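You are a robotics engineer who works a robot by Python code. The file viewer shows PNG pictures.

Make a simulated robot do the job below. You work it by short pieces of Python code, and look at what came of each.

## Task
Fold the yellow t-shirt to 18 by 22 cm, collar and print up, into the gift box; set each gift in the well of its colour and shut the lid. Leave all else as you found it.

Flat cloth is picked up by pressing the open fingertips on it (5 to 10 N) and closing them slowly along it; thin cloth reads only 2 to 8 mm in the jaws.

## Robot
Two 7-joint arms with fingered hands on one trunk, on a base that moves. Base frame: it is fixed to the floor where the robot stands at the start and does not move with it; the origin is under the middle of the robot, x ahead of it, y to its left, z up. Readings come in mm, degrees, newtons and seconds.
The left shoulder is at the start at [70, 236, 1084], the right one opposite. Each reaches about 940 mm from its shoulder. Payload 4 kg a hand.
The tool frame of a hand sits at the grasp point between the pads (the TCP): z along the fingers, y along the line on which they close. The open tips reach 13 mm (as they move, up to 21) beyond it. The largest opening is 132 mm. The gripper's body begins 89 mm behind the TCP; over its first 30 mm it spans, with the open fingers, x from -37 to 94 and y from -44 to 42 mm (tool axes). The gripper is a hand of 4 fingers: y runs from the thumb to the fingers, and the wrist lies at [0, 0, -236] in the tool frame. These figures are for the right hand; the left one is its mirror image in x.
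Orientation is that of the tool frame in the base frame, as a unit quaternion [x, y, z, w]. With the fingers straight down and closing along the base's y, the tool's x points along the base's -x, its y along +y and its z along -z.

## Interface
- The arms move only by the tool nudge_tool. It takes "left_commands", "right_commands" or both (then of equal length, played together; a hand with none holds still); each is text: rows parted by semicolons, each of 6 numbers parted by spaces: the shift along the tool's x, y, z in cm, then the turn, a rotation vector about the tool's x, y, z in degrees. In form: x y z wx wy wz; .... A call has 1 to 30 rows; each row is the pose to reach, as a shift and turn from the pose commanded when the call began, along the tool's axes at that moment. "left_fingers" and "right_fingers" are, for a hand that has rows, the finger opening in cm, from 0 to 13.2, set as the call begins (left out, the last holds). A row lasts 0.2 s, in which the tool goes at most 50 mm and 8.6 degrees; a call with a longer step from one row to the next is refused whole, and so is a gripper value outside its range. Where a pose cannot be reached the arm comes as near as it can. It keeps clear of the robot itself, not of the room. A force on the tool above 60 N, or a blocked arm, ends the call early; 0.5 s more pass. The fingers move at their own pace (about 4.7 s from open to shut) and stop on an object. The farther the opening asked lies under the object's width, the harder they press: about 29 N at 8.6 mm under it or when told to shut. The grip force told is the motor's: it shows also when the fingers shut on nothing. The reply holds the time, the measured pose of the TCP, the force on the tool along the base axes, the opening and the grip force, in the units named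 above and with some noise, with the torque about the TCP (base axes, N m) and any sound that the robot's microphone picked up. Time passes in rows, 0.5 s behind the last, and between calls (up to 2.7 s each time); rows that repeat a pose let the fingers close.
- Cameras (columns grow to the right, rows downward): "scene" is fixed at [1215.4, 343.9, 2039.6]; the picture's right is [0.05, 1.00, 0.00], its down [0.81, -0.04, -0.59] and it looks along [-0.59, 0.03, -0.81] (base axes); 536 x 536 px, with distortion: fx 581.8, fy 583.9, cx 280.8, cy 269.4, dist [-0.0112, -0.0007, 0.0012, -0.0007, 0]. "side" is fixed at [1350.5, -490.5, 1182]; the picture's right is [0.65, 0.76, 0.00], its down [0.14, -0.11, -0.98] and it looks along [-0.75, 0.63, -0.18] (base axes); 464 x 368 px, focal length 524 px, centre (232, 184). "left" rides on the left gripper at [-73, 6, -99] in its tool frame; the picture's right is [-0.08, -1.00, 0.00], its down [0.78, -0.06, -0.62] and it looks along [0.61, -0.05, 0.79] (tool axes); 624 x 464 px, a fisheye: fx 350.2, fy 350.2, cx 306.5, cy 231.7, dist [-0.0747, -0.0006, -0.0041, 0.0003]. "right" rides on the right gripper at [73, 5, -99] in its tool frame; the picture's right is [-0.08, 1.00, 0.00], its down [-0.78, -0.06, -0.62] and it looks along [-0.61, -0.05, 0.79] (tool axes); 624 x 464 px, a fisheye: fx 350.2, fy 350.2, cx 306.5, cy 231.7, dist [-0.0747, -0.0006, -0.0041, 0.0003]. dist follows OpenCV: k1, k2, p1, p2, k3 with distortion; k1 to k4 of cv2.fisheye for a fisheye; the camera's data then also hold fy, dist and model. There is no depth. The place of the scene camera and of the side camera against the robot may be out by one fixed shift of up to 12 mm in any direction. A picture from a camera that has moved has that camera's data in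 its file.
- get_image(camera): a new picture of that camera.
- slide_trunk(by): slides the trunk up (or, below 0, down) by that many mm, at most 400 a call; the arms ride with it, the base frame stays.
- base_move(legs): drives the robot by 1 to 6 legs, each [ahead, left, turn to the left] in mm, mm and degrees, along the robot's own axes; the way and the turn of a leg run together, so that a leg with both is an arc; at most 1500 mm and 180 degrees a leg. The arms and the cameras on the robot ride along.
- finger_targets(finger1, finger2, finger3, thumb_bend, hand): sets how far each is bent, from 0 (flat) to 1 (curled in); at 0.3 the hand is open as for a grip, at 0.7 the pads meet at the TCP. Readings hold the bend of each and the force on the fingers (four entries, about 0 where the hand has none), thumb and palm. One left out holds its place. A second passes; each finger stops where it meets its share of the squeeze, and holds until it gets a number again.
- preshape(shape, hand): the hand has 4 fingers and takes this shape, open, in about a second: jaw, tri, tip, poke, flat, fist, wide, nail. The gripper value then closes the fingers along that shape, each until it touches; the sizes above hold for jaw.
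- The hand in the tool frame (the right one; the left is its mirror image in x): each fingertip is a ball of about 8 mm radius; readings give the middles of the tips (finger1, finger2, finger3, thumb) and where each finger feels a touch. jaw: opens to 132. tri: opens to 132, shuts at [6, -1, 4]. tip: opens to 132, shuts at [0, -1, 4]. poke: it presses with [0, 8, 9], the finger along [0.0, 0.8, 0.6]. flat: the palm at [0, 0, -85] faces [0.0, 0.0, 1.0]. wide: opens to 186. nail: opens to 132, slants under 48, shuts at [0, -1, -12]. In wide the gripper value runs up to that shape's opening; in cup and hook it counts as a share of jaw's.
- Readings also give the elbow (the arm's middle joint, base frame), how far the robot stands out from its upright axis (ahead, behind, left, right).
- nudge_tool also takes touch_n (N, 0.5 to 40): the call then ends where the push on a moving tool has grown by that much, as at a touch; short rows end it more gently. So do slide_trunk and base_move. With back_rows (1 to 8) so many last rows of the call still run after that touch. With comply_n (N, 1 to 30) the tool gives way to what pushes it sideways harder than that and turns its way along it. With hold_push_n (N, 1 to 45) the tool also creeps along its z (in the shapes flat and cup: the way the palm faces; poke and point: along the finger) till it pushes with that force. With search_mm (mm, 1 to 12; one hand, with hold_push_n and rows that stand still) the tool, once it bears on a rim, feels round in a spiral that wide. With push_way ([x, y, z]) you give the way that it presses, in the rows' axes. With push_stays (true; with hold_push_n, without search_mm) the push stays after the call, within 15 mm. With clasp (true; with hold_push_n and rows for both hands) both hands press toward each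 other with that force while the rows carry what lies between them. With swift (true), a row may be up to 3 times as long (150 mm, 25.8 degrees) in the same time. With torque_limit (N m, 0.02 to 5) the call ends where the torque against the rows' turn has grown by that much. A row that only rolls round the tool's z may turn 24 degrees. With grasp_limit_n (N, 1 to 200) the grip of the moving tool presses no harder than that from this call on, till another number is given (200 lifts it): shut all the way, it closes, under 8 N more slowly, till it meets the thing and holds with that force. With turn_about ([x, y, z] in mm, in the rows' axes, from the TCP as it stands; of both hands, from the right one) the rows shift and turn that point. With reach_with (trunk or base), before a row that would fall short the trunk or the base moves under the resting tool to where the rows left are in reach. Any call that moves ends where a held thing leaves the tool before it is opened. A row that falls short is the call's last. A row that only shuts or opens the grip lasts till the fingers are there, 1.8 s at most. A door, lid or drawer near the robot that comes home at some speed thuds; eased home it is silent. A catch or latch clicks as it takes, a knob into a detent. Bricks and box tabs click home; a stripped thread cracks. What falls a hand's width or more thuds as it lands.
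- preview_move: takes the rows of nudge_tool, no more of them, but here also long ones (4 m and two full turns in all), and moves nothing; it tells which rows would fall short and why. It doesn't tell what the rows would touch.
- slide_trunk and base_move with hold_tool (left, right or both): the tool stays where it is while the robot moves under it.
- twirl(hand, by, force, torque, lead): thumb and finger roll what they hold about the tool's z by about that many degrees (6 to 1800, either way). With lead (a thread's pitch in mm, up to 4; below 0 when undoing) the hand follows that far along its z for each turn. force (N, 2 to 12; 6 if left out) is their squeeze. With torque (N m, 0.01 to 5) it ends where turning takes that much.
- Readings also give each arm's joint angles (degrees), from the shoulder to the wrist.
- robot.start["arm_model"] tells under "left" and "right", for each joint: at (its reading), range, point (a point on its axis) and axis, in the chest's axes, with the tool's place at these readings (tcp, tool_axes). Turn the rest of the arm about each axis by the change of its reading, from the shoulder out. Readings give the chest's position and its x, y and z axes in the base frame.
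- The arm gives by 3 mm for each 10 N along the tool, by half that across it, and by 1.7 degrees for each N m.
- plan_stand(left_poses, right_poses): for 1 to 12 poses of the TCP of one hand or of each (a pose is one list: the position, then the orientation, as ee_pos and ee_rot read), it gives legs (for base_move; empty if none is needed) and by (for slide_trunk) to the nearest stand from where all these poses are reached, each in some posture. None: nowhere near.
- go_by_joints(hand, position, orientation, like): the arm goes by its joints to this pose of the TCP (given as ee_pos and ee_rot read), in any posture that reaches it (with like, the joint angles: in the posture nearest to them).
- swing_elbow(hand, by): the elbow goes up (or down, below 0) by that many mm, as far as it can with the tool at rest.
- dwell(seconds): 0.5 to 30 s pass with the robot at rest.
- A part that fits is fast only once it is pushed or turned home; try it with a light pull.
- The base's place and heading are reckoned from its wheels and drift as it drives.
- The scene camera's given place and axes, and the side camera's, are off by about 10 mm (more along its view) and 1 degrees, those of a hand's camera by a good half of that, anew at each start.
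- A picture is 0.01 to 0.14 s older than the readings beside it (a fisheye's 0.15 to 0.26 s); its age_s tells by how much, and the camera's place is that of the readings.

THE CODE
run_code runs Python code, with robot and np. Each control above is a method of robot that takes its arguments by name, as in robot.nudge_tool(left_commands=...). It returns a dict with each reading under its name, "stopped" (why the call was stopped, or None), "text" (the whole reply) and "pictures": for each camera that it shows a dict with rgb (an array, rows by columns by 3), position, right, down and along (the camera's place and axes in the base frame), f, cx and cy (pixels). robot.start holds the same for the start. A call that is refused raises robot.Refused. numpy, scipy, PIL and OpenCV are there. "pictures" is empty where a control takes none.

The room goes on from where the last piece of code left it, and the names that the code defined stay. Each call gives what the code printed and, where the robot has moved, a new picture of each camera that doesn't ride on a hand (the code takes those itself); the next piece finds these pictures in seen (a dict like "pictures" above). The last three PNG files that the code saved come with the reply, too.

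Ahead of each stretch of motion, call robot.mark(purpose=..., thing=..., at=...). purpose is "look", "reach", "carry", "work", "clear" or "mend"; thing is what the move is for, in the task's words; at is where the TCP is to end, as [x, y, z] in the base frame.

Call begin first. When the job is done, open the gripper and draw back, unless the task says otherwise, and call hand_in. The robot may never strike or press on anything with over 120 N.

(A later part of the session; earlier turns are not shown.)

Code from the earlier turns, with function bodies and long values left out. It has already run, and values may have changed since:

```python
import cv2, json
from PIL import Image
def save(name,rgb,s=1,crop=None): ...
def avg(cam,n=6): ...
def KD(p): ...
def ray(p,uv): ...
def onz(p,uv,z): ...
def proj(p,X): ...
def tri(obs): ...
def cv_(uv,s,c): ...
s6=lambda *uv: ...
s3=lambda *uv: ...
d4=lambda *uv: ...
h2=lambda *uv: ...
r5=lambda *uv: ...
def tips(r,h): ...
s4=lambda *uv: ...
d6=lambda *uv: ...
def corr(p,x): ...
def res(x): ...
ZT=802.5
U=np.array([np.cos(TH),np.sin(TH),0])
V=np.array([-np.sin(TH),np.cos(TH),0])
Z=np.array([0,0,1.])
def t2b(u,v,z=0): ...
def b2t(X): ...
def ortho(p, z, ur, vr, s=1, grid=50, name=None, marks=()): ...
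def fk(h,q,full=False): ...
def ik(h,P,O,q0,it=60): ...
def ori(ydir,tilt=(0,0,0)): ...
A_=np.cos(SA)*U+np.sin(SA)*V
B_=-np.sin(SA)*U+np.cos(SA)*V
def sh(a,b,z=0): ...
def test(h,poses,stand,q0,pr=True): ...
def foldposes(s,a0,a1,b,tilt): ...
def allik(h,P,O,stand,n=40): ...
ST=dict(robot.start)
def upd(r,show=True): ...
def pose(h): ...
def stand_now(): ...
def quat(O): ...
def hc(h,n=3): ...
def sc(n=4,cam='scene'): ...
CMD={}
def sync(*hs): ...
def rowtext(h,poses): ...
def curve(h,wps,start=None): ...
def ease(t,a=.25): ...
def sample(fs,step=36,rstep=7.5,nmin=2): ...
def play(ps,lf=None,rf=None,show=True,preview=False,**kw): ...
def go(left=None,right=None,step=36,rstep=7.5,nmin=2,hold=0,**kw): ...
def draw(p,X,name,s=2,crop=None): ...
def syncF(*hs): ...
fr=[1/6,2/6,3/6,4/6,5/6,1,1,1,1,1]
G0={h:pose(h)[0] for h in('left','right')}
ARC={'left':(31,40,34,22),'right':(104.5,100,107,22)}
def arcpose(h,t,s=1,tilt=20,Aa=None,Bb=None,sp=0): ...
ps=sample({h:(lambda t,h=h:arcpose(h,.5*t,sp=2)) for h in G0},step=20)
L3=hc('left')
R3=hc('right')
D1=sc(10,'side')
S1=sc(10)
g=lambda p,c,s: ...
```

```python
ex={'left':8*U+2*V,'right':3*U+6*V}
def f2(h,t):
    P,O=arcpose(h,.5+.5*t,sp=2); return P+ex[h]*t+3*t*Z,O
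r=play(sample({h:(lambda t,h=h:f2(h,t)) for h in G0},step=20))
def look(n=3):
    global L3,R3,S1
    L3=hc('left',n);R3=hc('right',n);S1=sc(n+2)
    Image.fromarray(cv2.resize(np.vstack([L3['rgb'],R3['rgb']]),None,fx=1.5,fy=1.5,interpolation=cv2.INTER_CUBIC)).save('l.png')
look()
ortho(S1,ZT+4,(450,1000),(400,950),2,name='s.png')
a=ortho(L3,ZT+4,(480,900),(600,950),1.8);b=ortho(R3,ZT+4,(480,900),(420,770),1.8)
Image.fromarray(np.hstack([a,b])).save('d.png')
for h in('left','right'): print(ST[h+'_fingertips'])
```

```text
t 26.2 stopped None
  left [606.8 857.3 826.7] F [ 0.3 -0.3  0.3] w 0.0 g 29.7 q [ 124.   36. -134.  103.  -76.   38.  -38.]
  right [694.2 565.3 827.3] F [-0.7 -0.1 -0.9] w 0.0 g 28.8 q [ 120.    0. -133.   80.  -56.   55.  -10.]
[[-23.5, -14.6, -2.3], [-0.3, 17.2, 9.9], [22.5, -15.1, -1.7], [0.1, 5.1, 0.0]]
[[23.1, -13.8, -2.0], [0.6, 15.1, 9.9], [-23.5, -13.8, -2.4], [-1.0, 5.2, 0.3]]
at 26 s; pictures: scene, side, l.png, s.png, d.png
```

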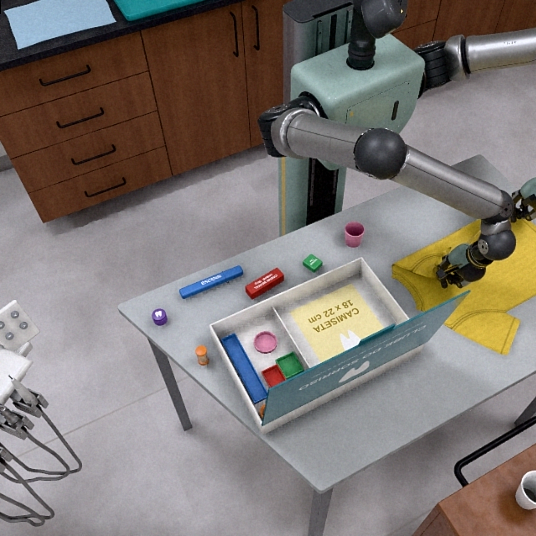

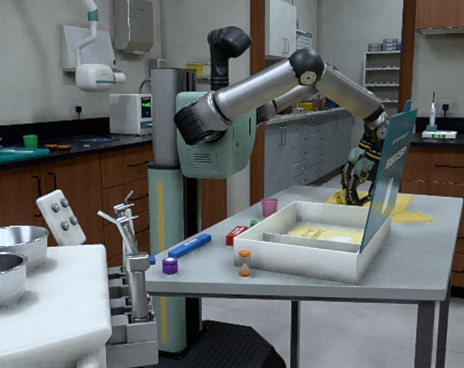

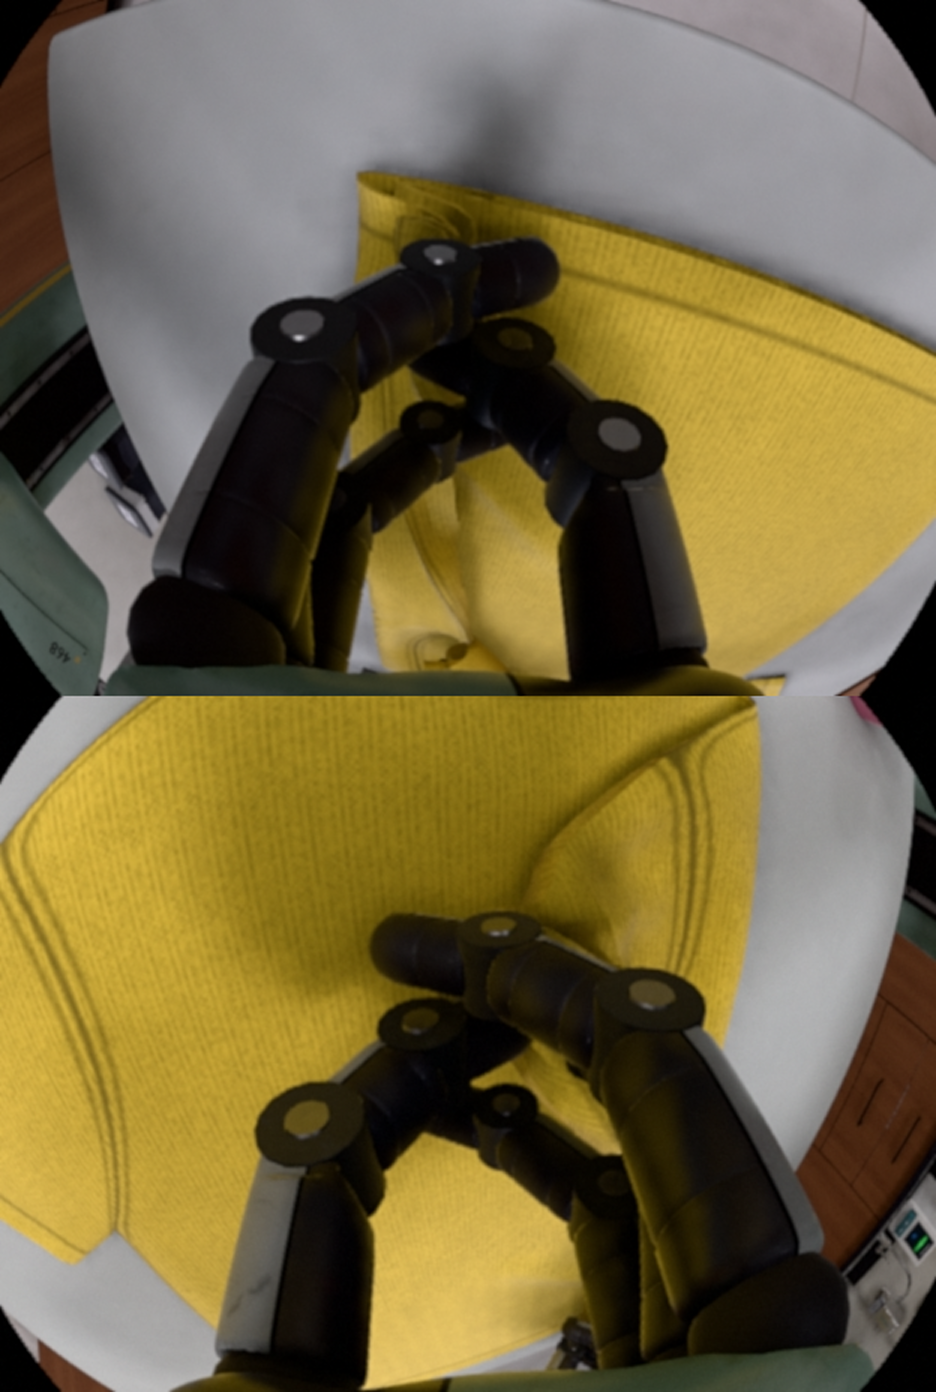

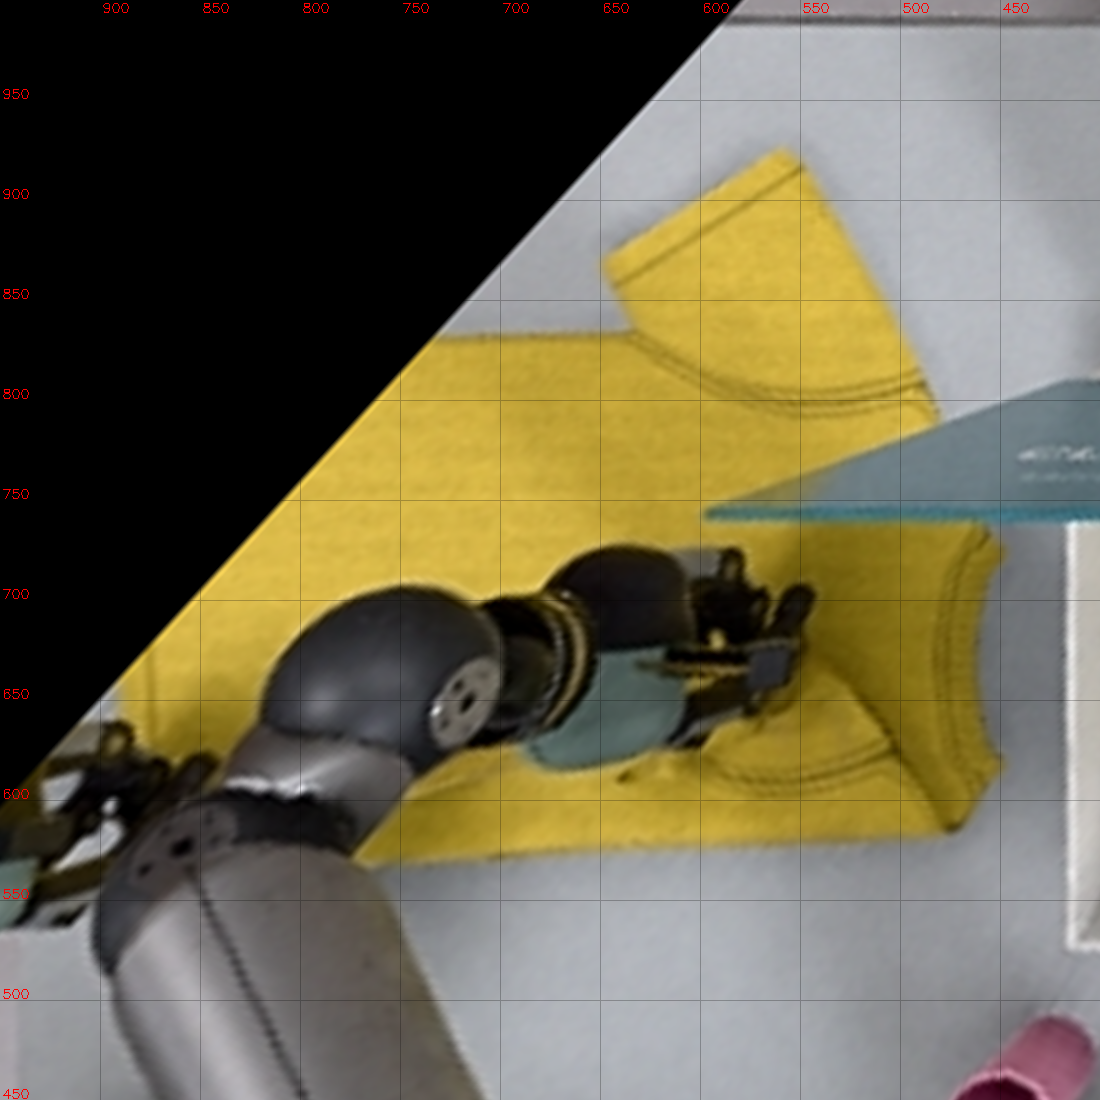

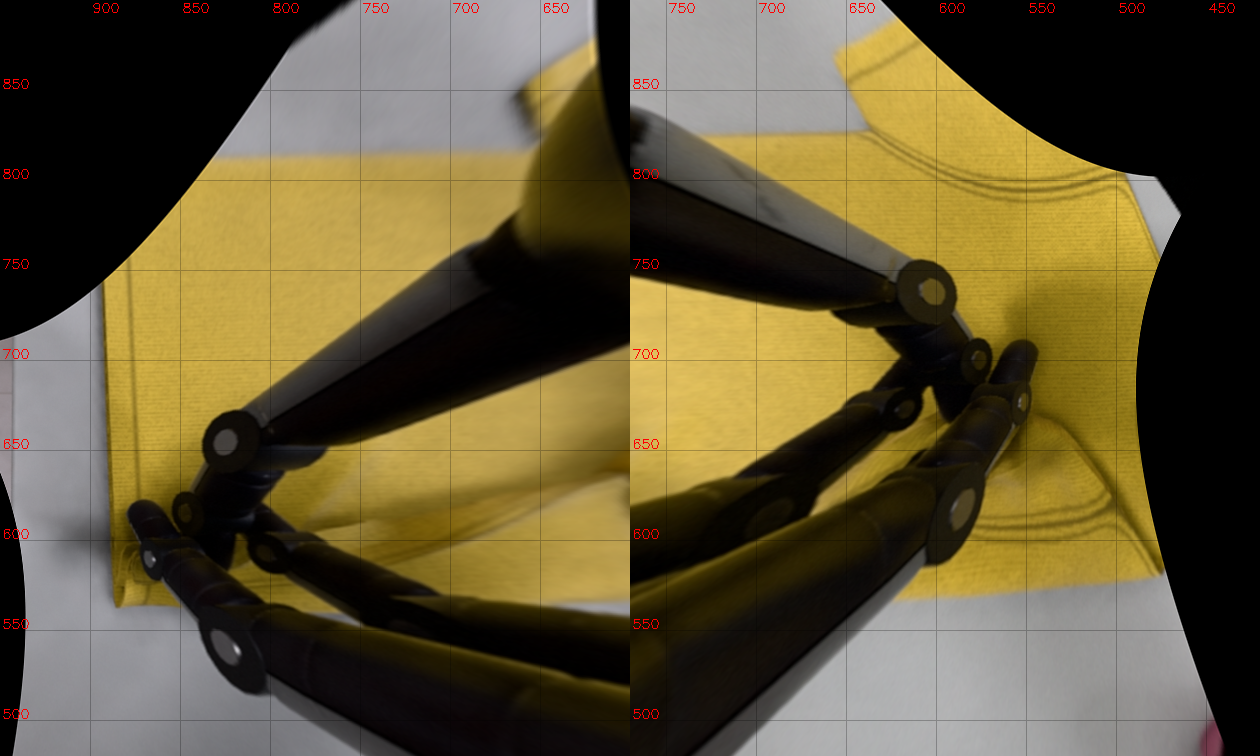

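```python
robot.mark(purpose='clear',thing='yellow t-shirt, near flap',at=(CMD['right'][0]+22*A_+8*Z).tolist())
ps={}
for h,k in(('left',1.15),('right',1)):
    P,O=CMD[h]
    ps[h]=[(P+k*x*A_+z*Z,ori(-A_,B_*t)) for x,z,t in[(2,0,18),(5,1,15),(8,2,11),(11,3,7),(14,4,4),(17,4,2),(20,4,0),(22,4,0)]]
r=play(ps,lf=32,rf=32)
look()
ortho(S1,ZT+4,(450,1000),(400,950),2,name='s.png')
for h in('left','right'): print(ST[h+'_fingertips'])
```

```text
t 28.4 stopped None
  left [632.1 858.  830.6] F [0.1 0.3 0.1] w 31.6 g 0.0 q [ 129.   46. -130.  117.  -69.   18.  -28.]
  right [716.5 567.  831.5] F [-0.1  0.2  0.1] w 35.6 g 0.1 q [ 124.    6. -127.   96.  -54.   30.    0.]
[[-23.0, 24.5, 4.4], [-0.7, 23.8, 4.3], [22.8, 23.3, 4.8], [-0.3, -25.3, 4.1]]
[[22.9, 21.0, 4.9], [0.2, 20.5, 4.2], [-23.6, 20.7, 3.9], [-0.3, -28.4, 2.0]]
at 29 s; pictures: scene, side, l.png, s.png
```

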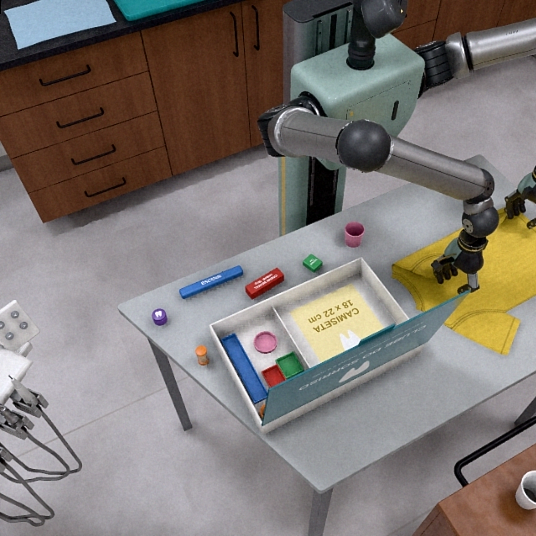

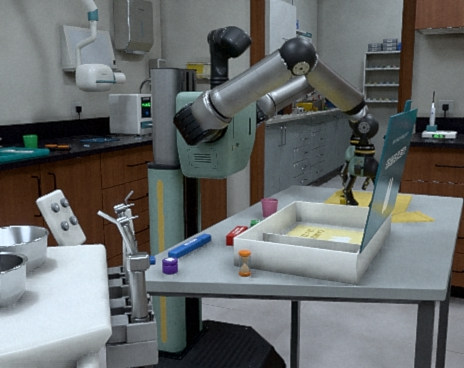

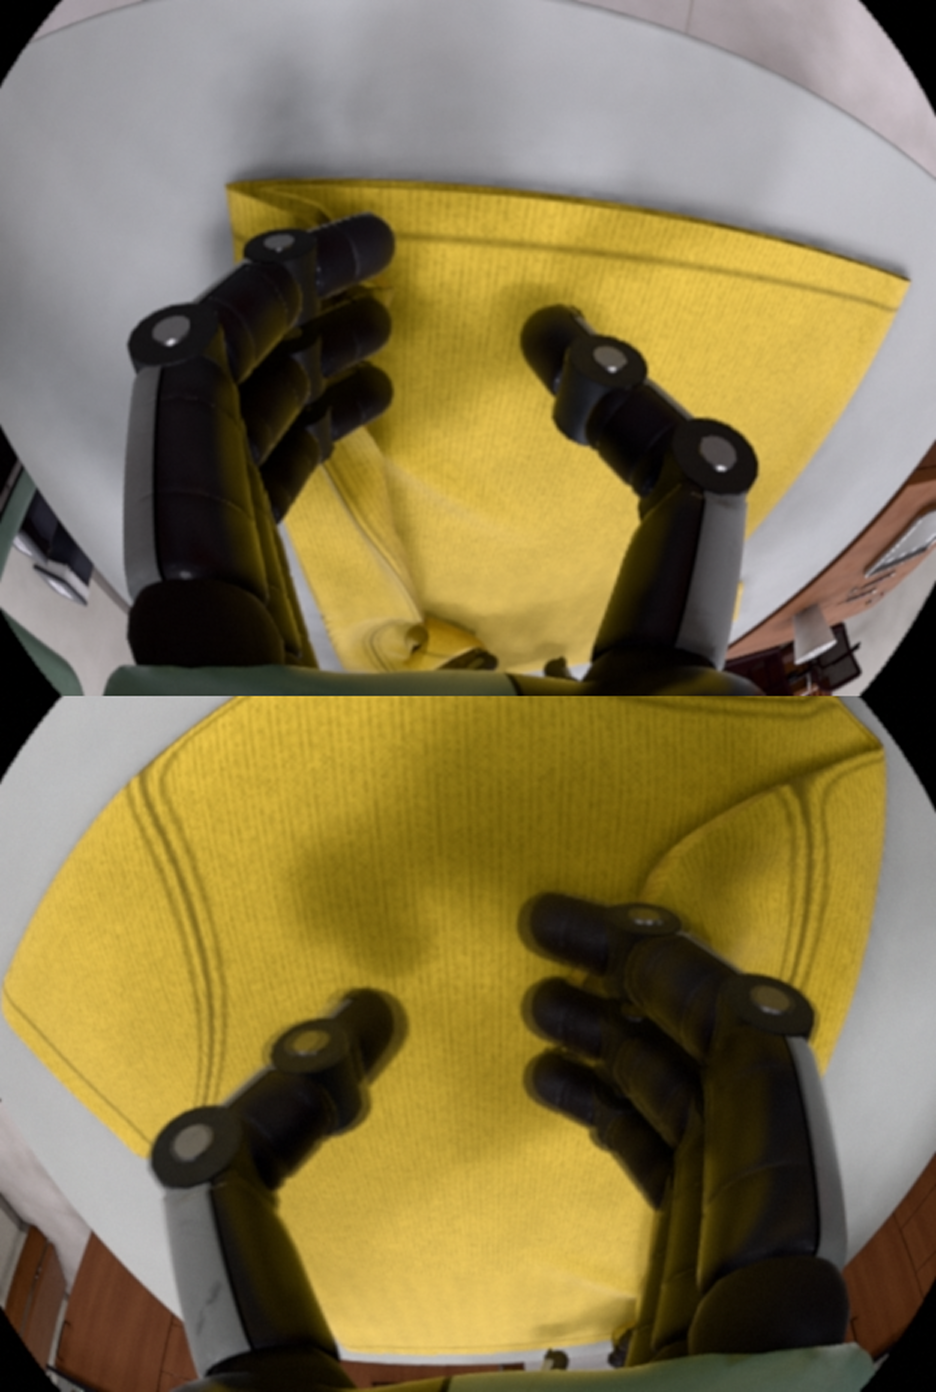

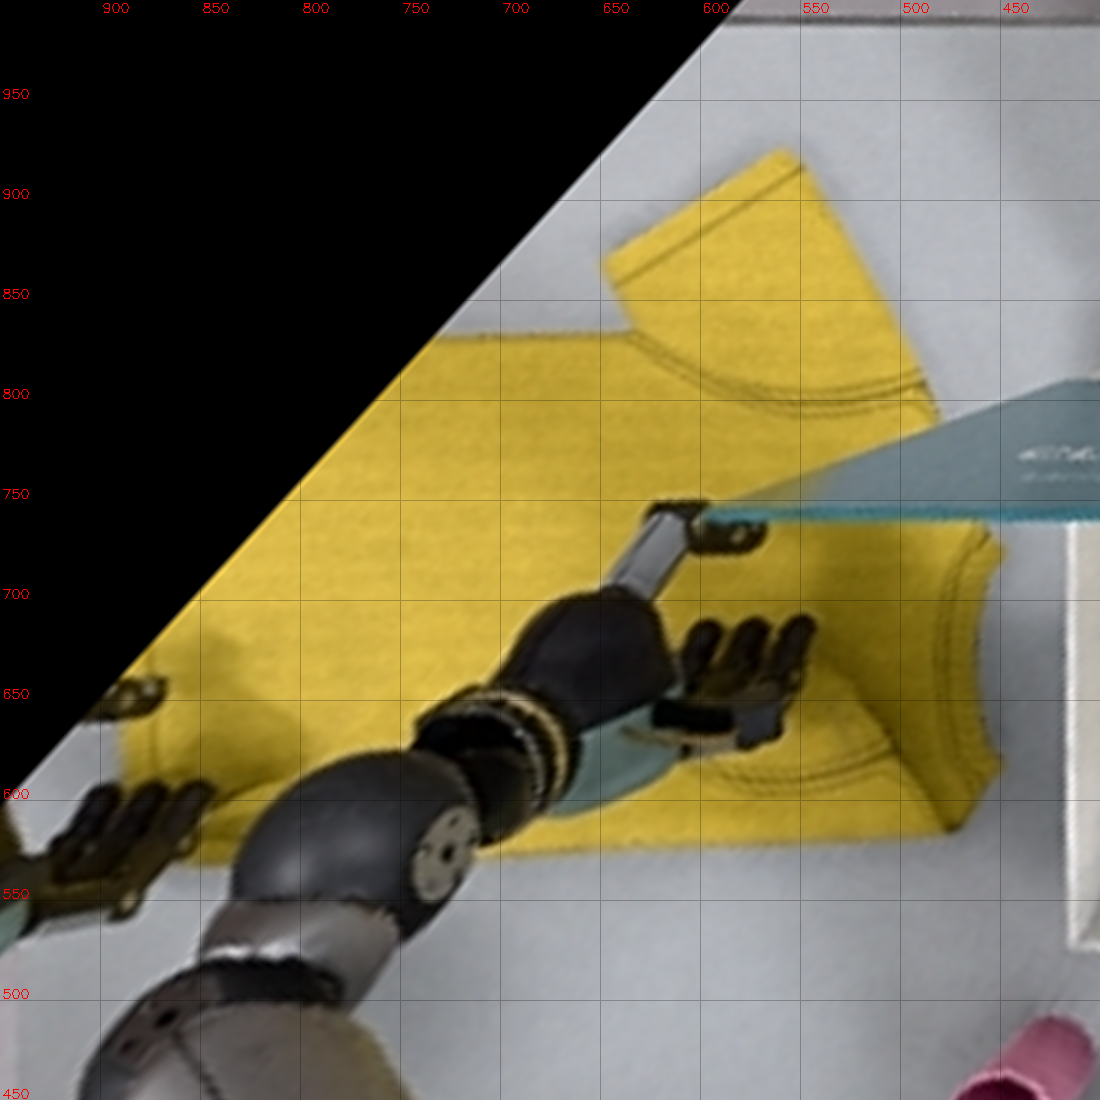

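```python
SA=np.radians(1.0); A_=np.cos(SA)*U+np.sin(SA)*V; B_=-np.sin(SA)*U+np.cos(SA)*V; SO=t2b(668.5,631,ZT); O0=ori(-A_)
mv=dict(left=[(t2b(650,858,826),O0),t2b(675,859,826),t2b(740,862,855),t2b(786,864,850)],right=[(t2b(735,567,828),O0),t2b(760,567,828),t2b(830,567,858),t2b(878,566,850)])
go(**mv,preview=True)
robot.mark(purpose='reach',thing='yellow t-shirt, far sleeve and hem corner',at=t2b(880,566,817).tolist())
r=go(**mv,step=18)
look()
ortho(S1,ZT+4,(450,1000),(400,950),2,name='s.png')
a=ortho(L3,ZT+2,(530,960),(620,950),2);b=ortho(R3,ZT+2,(530,960),(440,770),2)
Image.fromarray(np.hstack([a,b])).save('d.png')
```

```text
every row is in reach
left fingertips at the last pose, as now bent (base frame): [[315.0, 1126.0, 844.0], [325.0, 1106.0, 844.0], [335.0, 1085.0, 844.0], [370.0, 1128.0, 844.0]]
right fingertips at the last pose, as now bent (base frame): [[545.0, 853.0, 845.0], [535.0, 873.0, 845.0], [525.0, 894.0, 845.0], [579.0, 895.0, 846.0]]
t 32.9 stopped None
  left [785.9 865.5 848.2] F [0.  0.  0.1] w 31.6 g 0.2 q [ 120.   26. -133.   78.  -68.   32.  -47.]
  right [876.8 565.1 849.9] F [ 0.2 -0.3  0. ] w 32.4 g 0.1 q [ 111.  -11. -143.   42.  -63.   55.  -29.]
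at 33 s; pictures: scene, side, l.png, s.png, d.png
```

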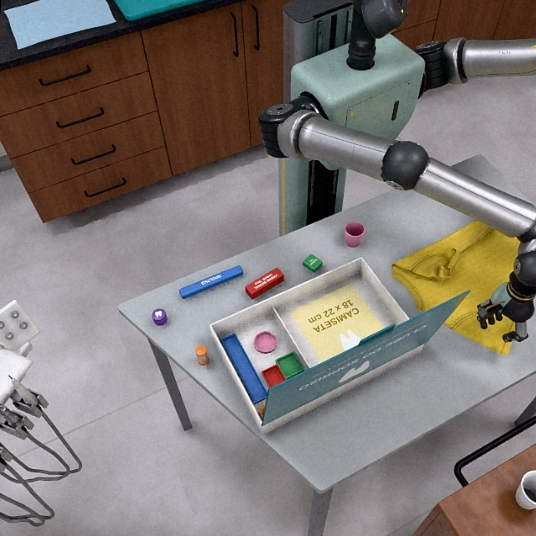

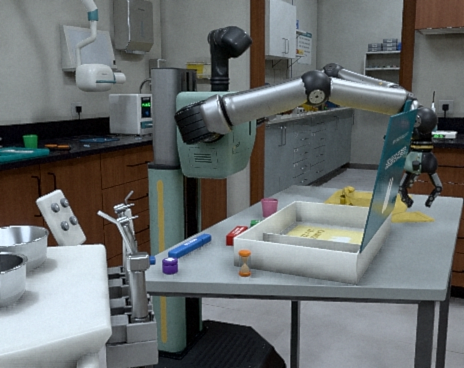

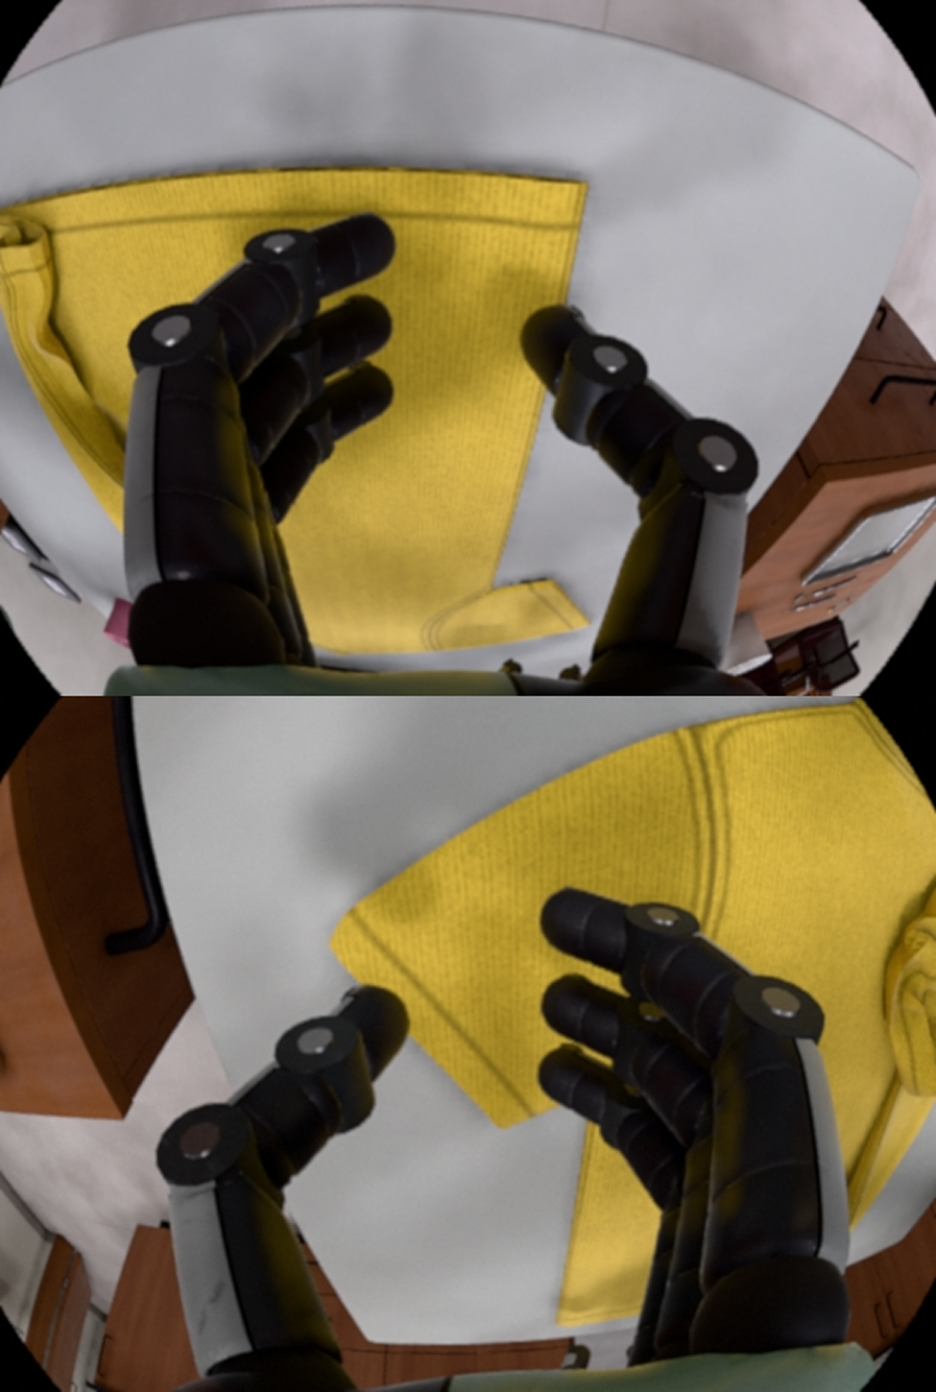

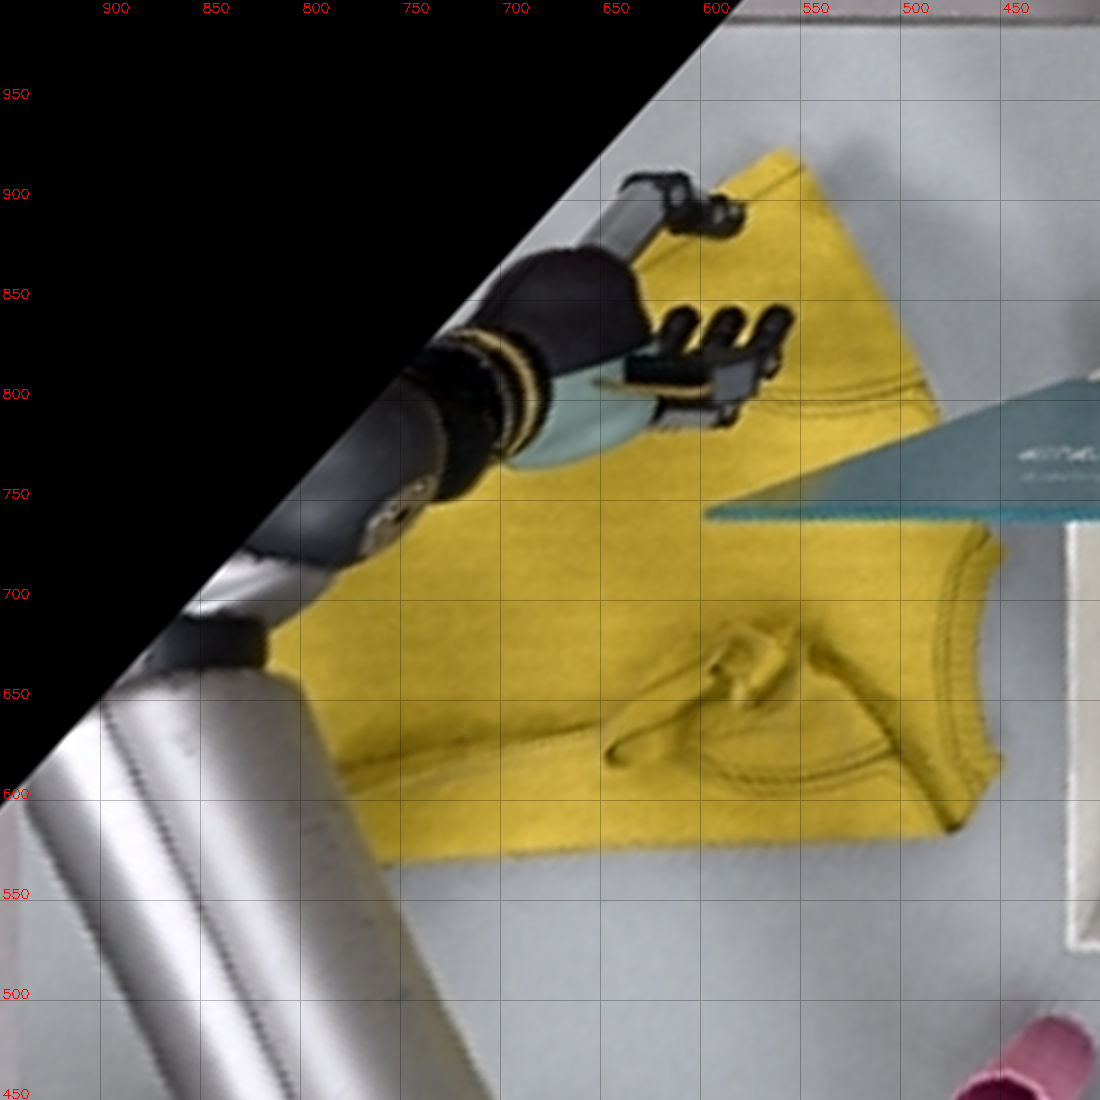

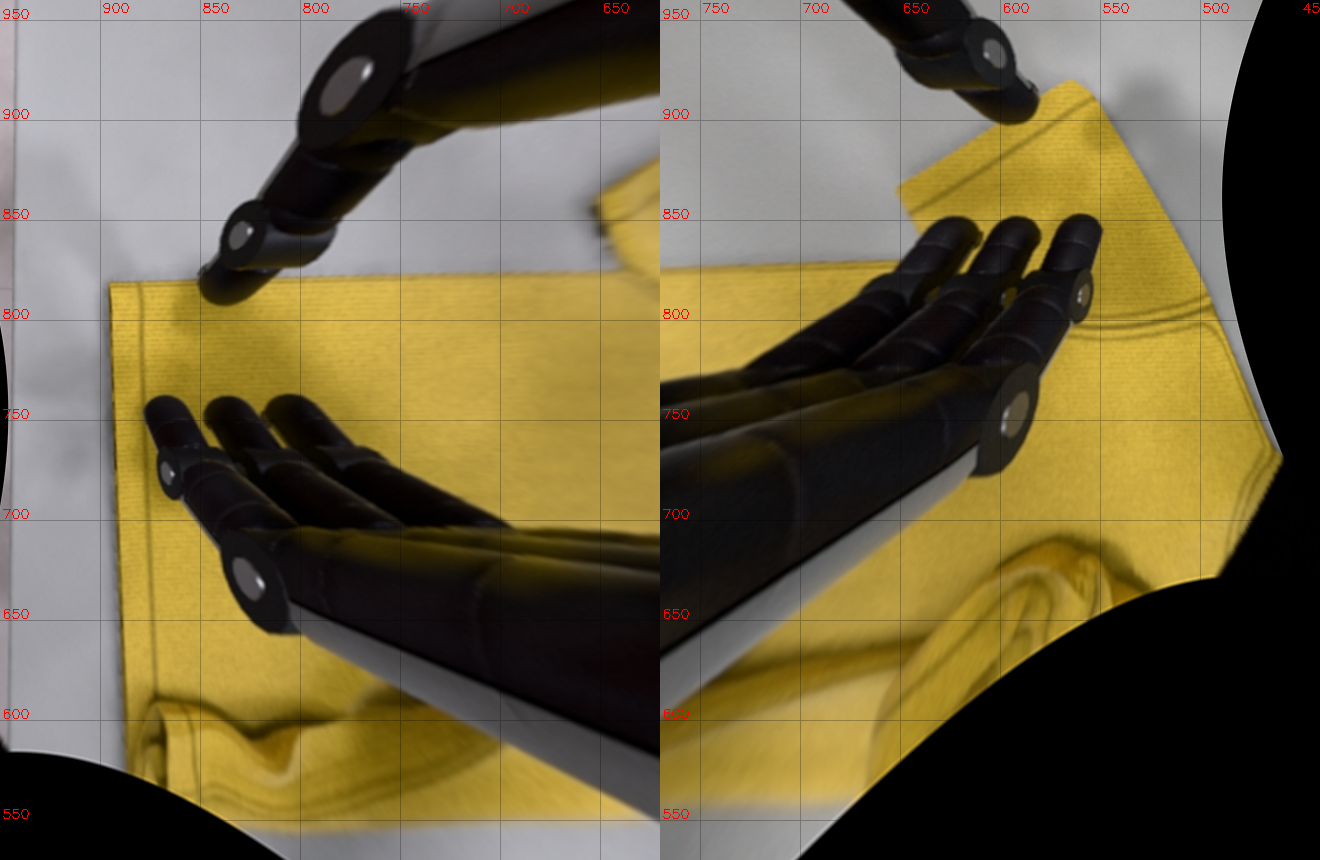

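```python
D1=sc(12,'side');S1=sc(12);L3=hc('left',6);R3=hc('right',6)
def zoom(p,c,s,gam=1): return np.array(Image.fromarray((255*(p['rgb']/255.)**gam).astype(np.uint8)).crop(c).resize((int((c[2]-c[0])*s),int((c[3]-c[1])*s)),Image.LANCZOS))
Image.fromarray(zoom(D1,(300,165,390,225),12)).save('d.png')
Image.fromarray(zoom(S1,(380,200,520,330),8)).save('s.png')
Image.fromarray(np.hstack([zoom(L3,(0,110,110,370),4),zoom(R3,(514,100,624,360),4)])).save('l.png')
```

```text
at 33 s; pictures: d.png, s.png, l.png
```

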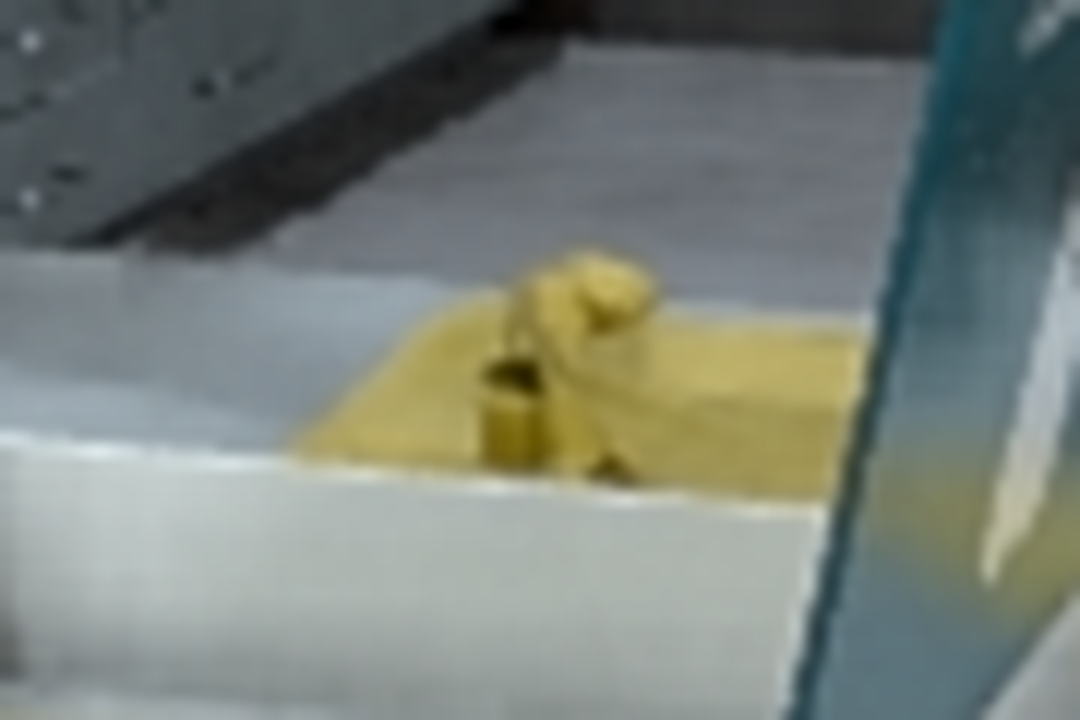

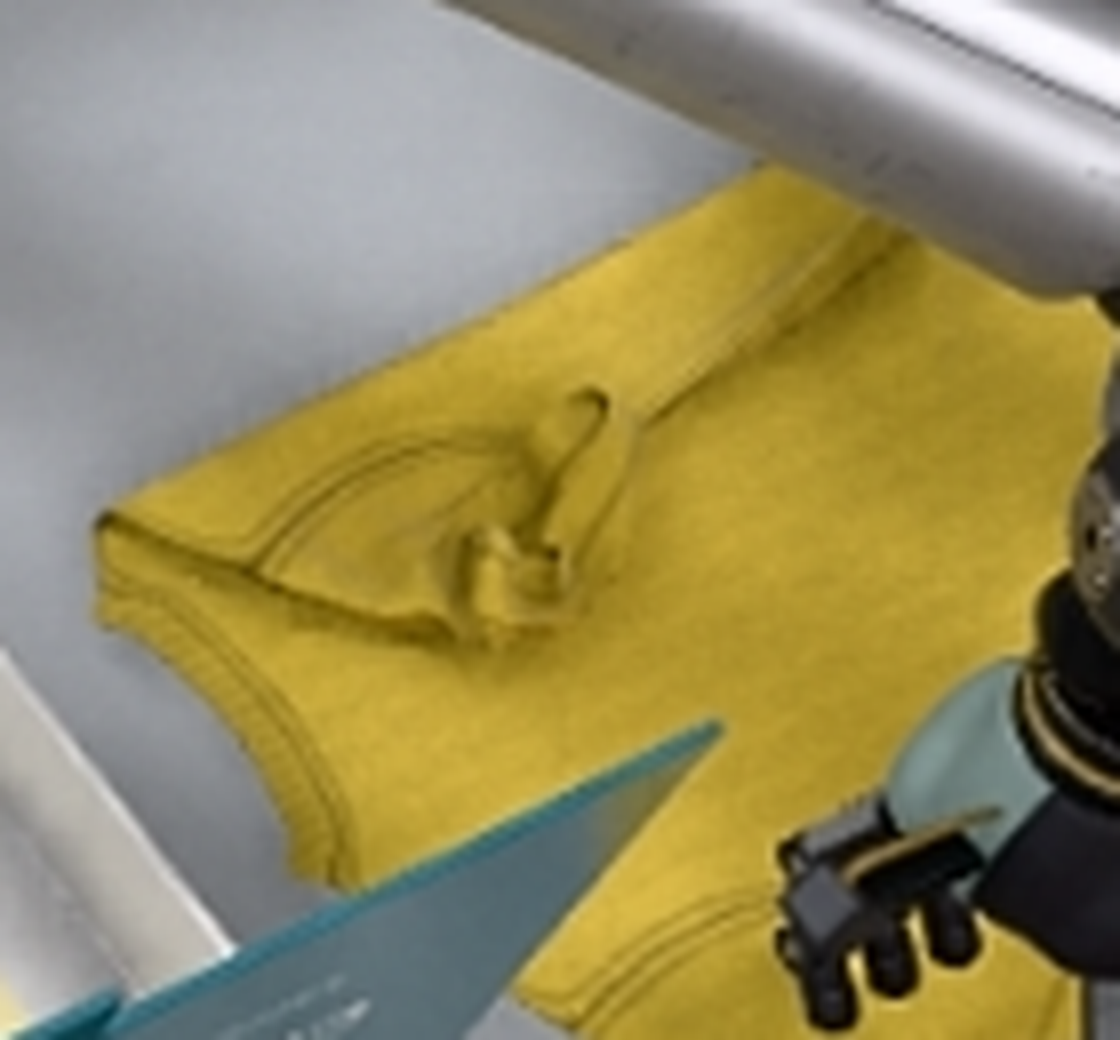

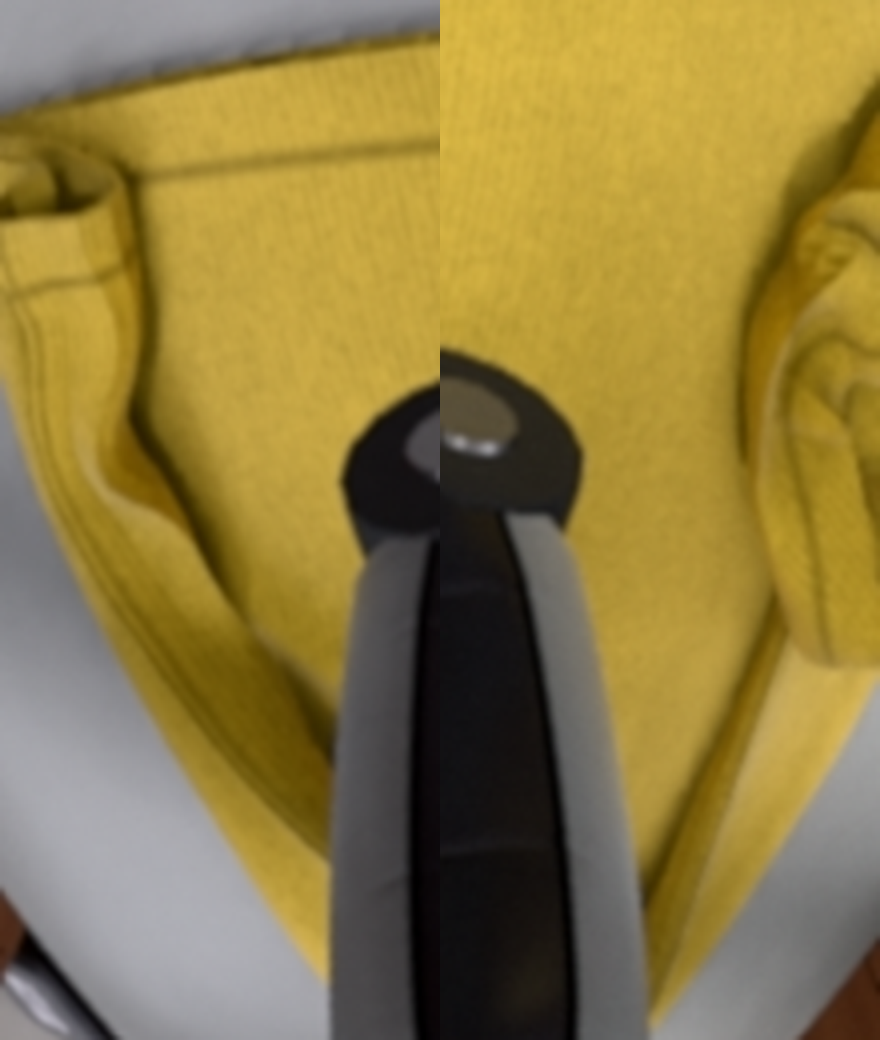

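```python
robot.mark(purpose='mend',thing='yellow t-shirt, curled near sleeve',at=t2b(607,572,865).tolist())
r=go(left=[t2b(700,852,868),t2b(603,838,862)],right=[t2b(760,568,880),t2b(607,572,872)],rf=14)
look()
a=ortho(L3,ZT+8,(530,730),(690,920),3,grid=25);b=ortho(R3,ZT+8,(530,730),(460,690),3,grid=25)
Image.fromarray(np.hstack([a,b])).save('d.png')
```

```text
t 36.0 stopped None
  left [602.6 839.6 861.5] F [ 0.3  0.3 -0.1] w 31.6 g 0.1 q [ 133.   48. -127.  123.  -72.   21.  -24.]
  right [606.1 572.  872.3] F [0.1 0.2 0.2] w 12.8 g 0.0 q [ 122.   14. -106.  114.  -69.   25.   15.]
at 36 s; pictures: scene, side, l.png, d.png
```

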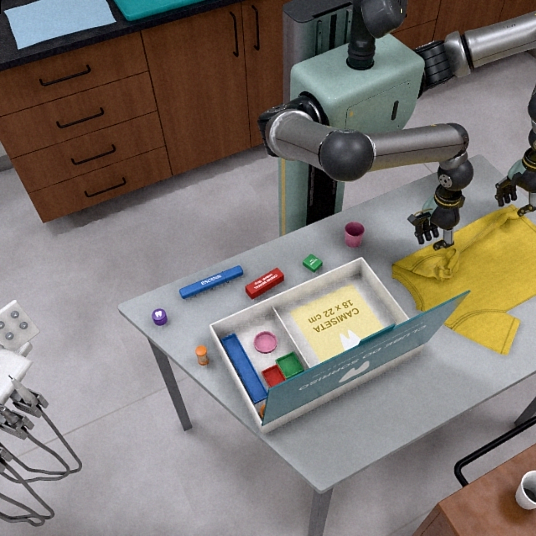

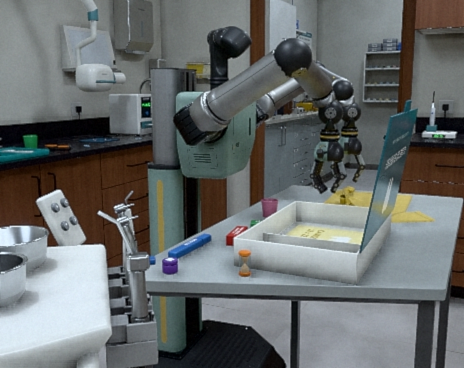

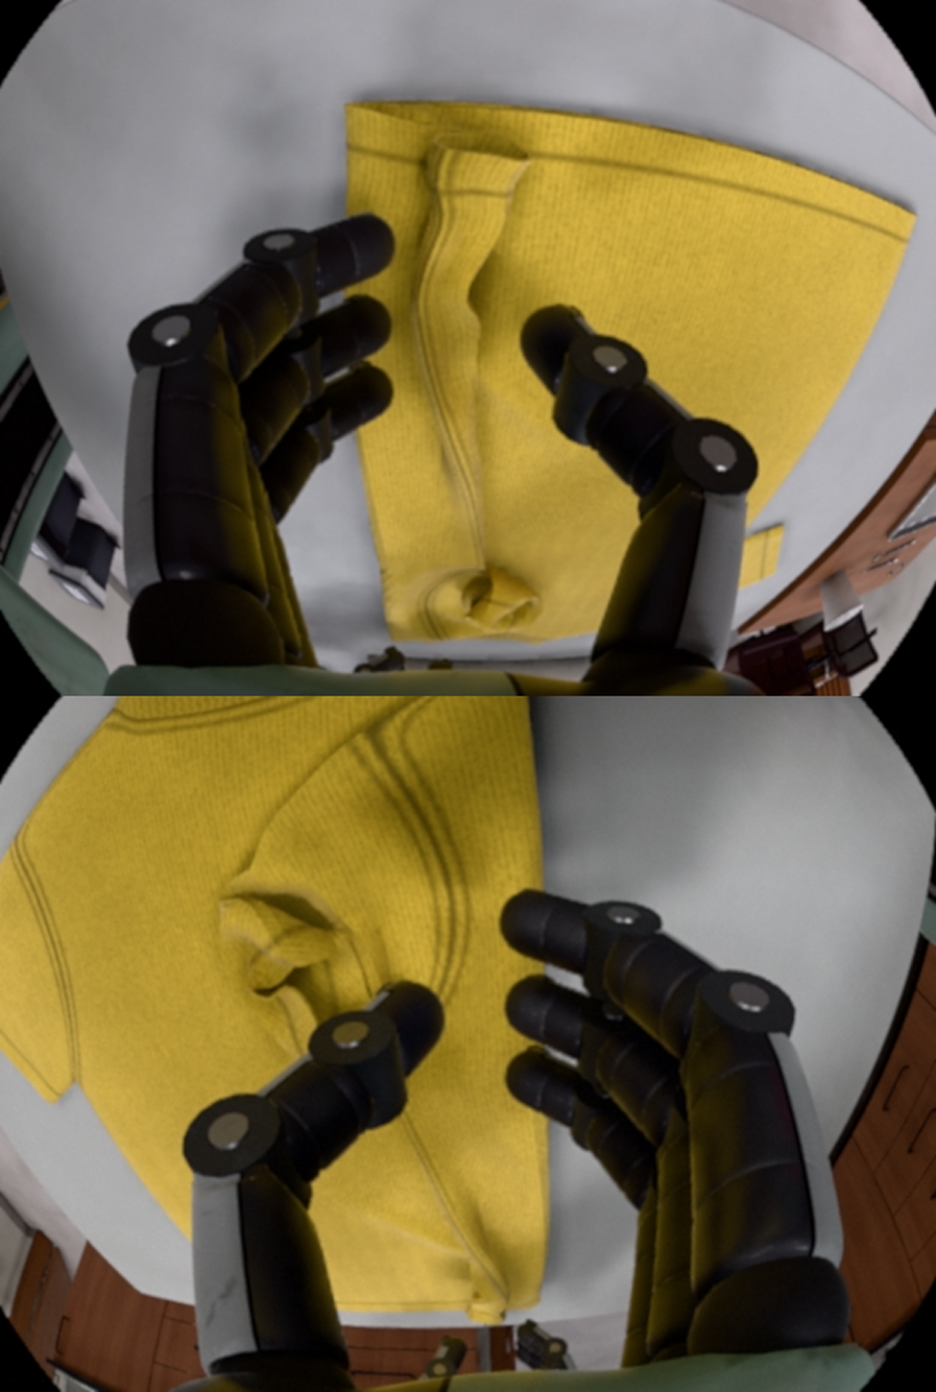

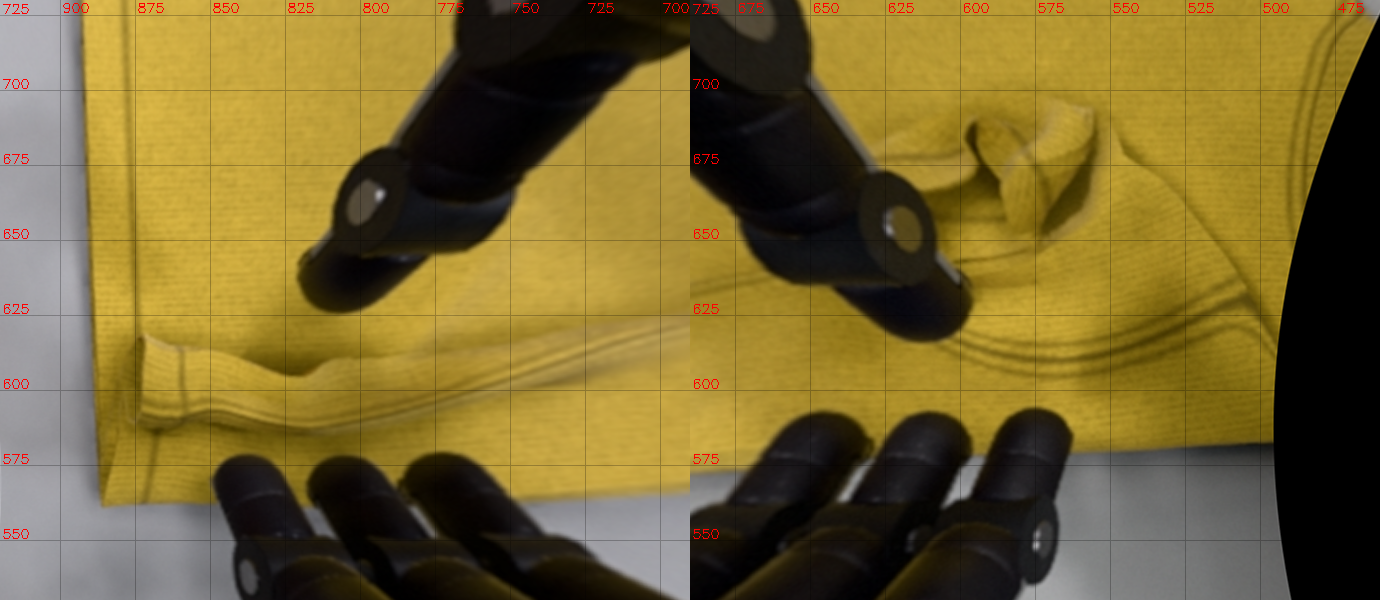

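```python
def pinpose(u,v,zf,op,hover):
    O=ori(-A_,-B_*np.degrees(np.arcsin(hover/(op+18)))); return t2b(u,v,zf)-O@np.array([0,op/2+8,5]),O
robot.mark(purpose='mend',thing='yellow t-shirt, stroke near flap flat',at=pinpose(588,579,813,13,3)[0].tolist())
r=go(left=[pinpose(572,850,845,8,4),pinpose(572,850,817,8,4)],right=[pinpose(588,579,845,13,3),pinpose(588,579,817,13,3)],lf=8,step=12)
r=play({h:[CMD[h]]*5 for h in('left','right')},hold_push_n=6); syncF()
for h in('left','right'): print(b2t(tips(ST,h)),ST[h+'_moment'])
look()
```

```text
t 38.2 stopped None
  left [582.4 851.3 823.2] F [0.3 0.1 0.5] w 8.4 g 0.0 q [ 132.   56. -130.  135.  -69.    5.  -21.]
  right [600.8 579.4 823.3] F [0.6 0.3 1.1] w 12.8 g 0.1 q [ 118.   10. -109.  118.  -67.   12.   21.]
t 39.5 stopped None
  left [583.4 851.6 818.5] F [-0.4  0.4  4.7] w 8.8 g 0.0 q [ 131.   56. -130.  134.  -68.    4.  -21.]
  right [601.6 579.1 820.3] F [-0.4 -0.1  4.2] w 12.8 g 0.0 q [ 117.   10. -109.  118.  -67.   12.   21.]
[[572.1 874.7 812. ]
 [572.3 851.9 812.3]
 [574.6 828.  811.8]
 [596.8 852.2 817.4]] [-0.1, 0.01, -0.01]
[[587.9 555.7 813.9]
 [587.4 578.  813.7]
 [586.1 602.1 814.2]
 [619.4 579.7 817.7]] [0.03, 0.11, 0.01]
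at 40 s; pictures: scene, side, l.png
```

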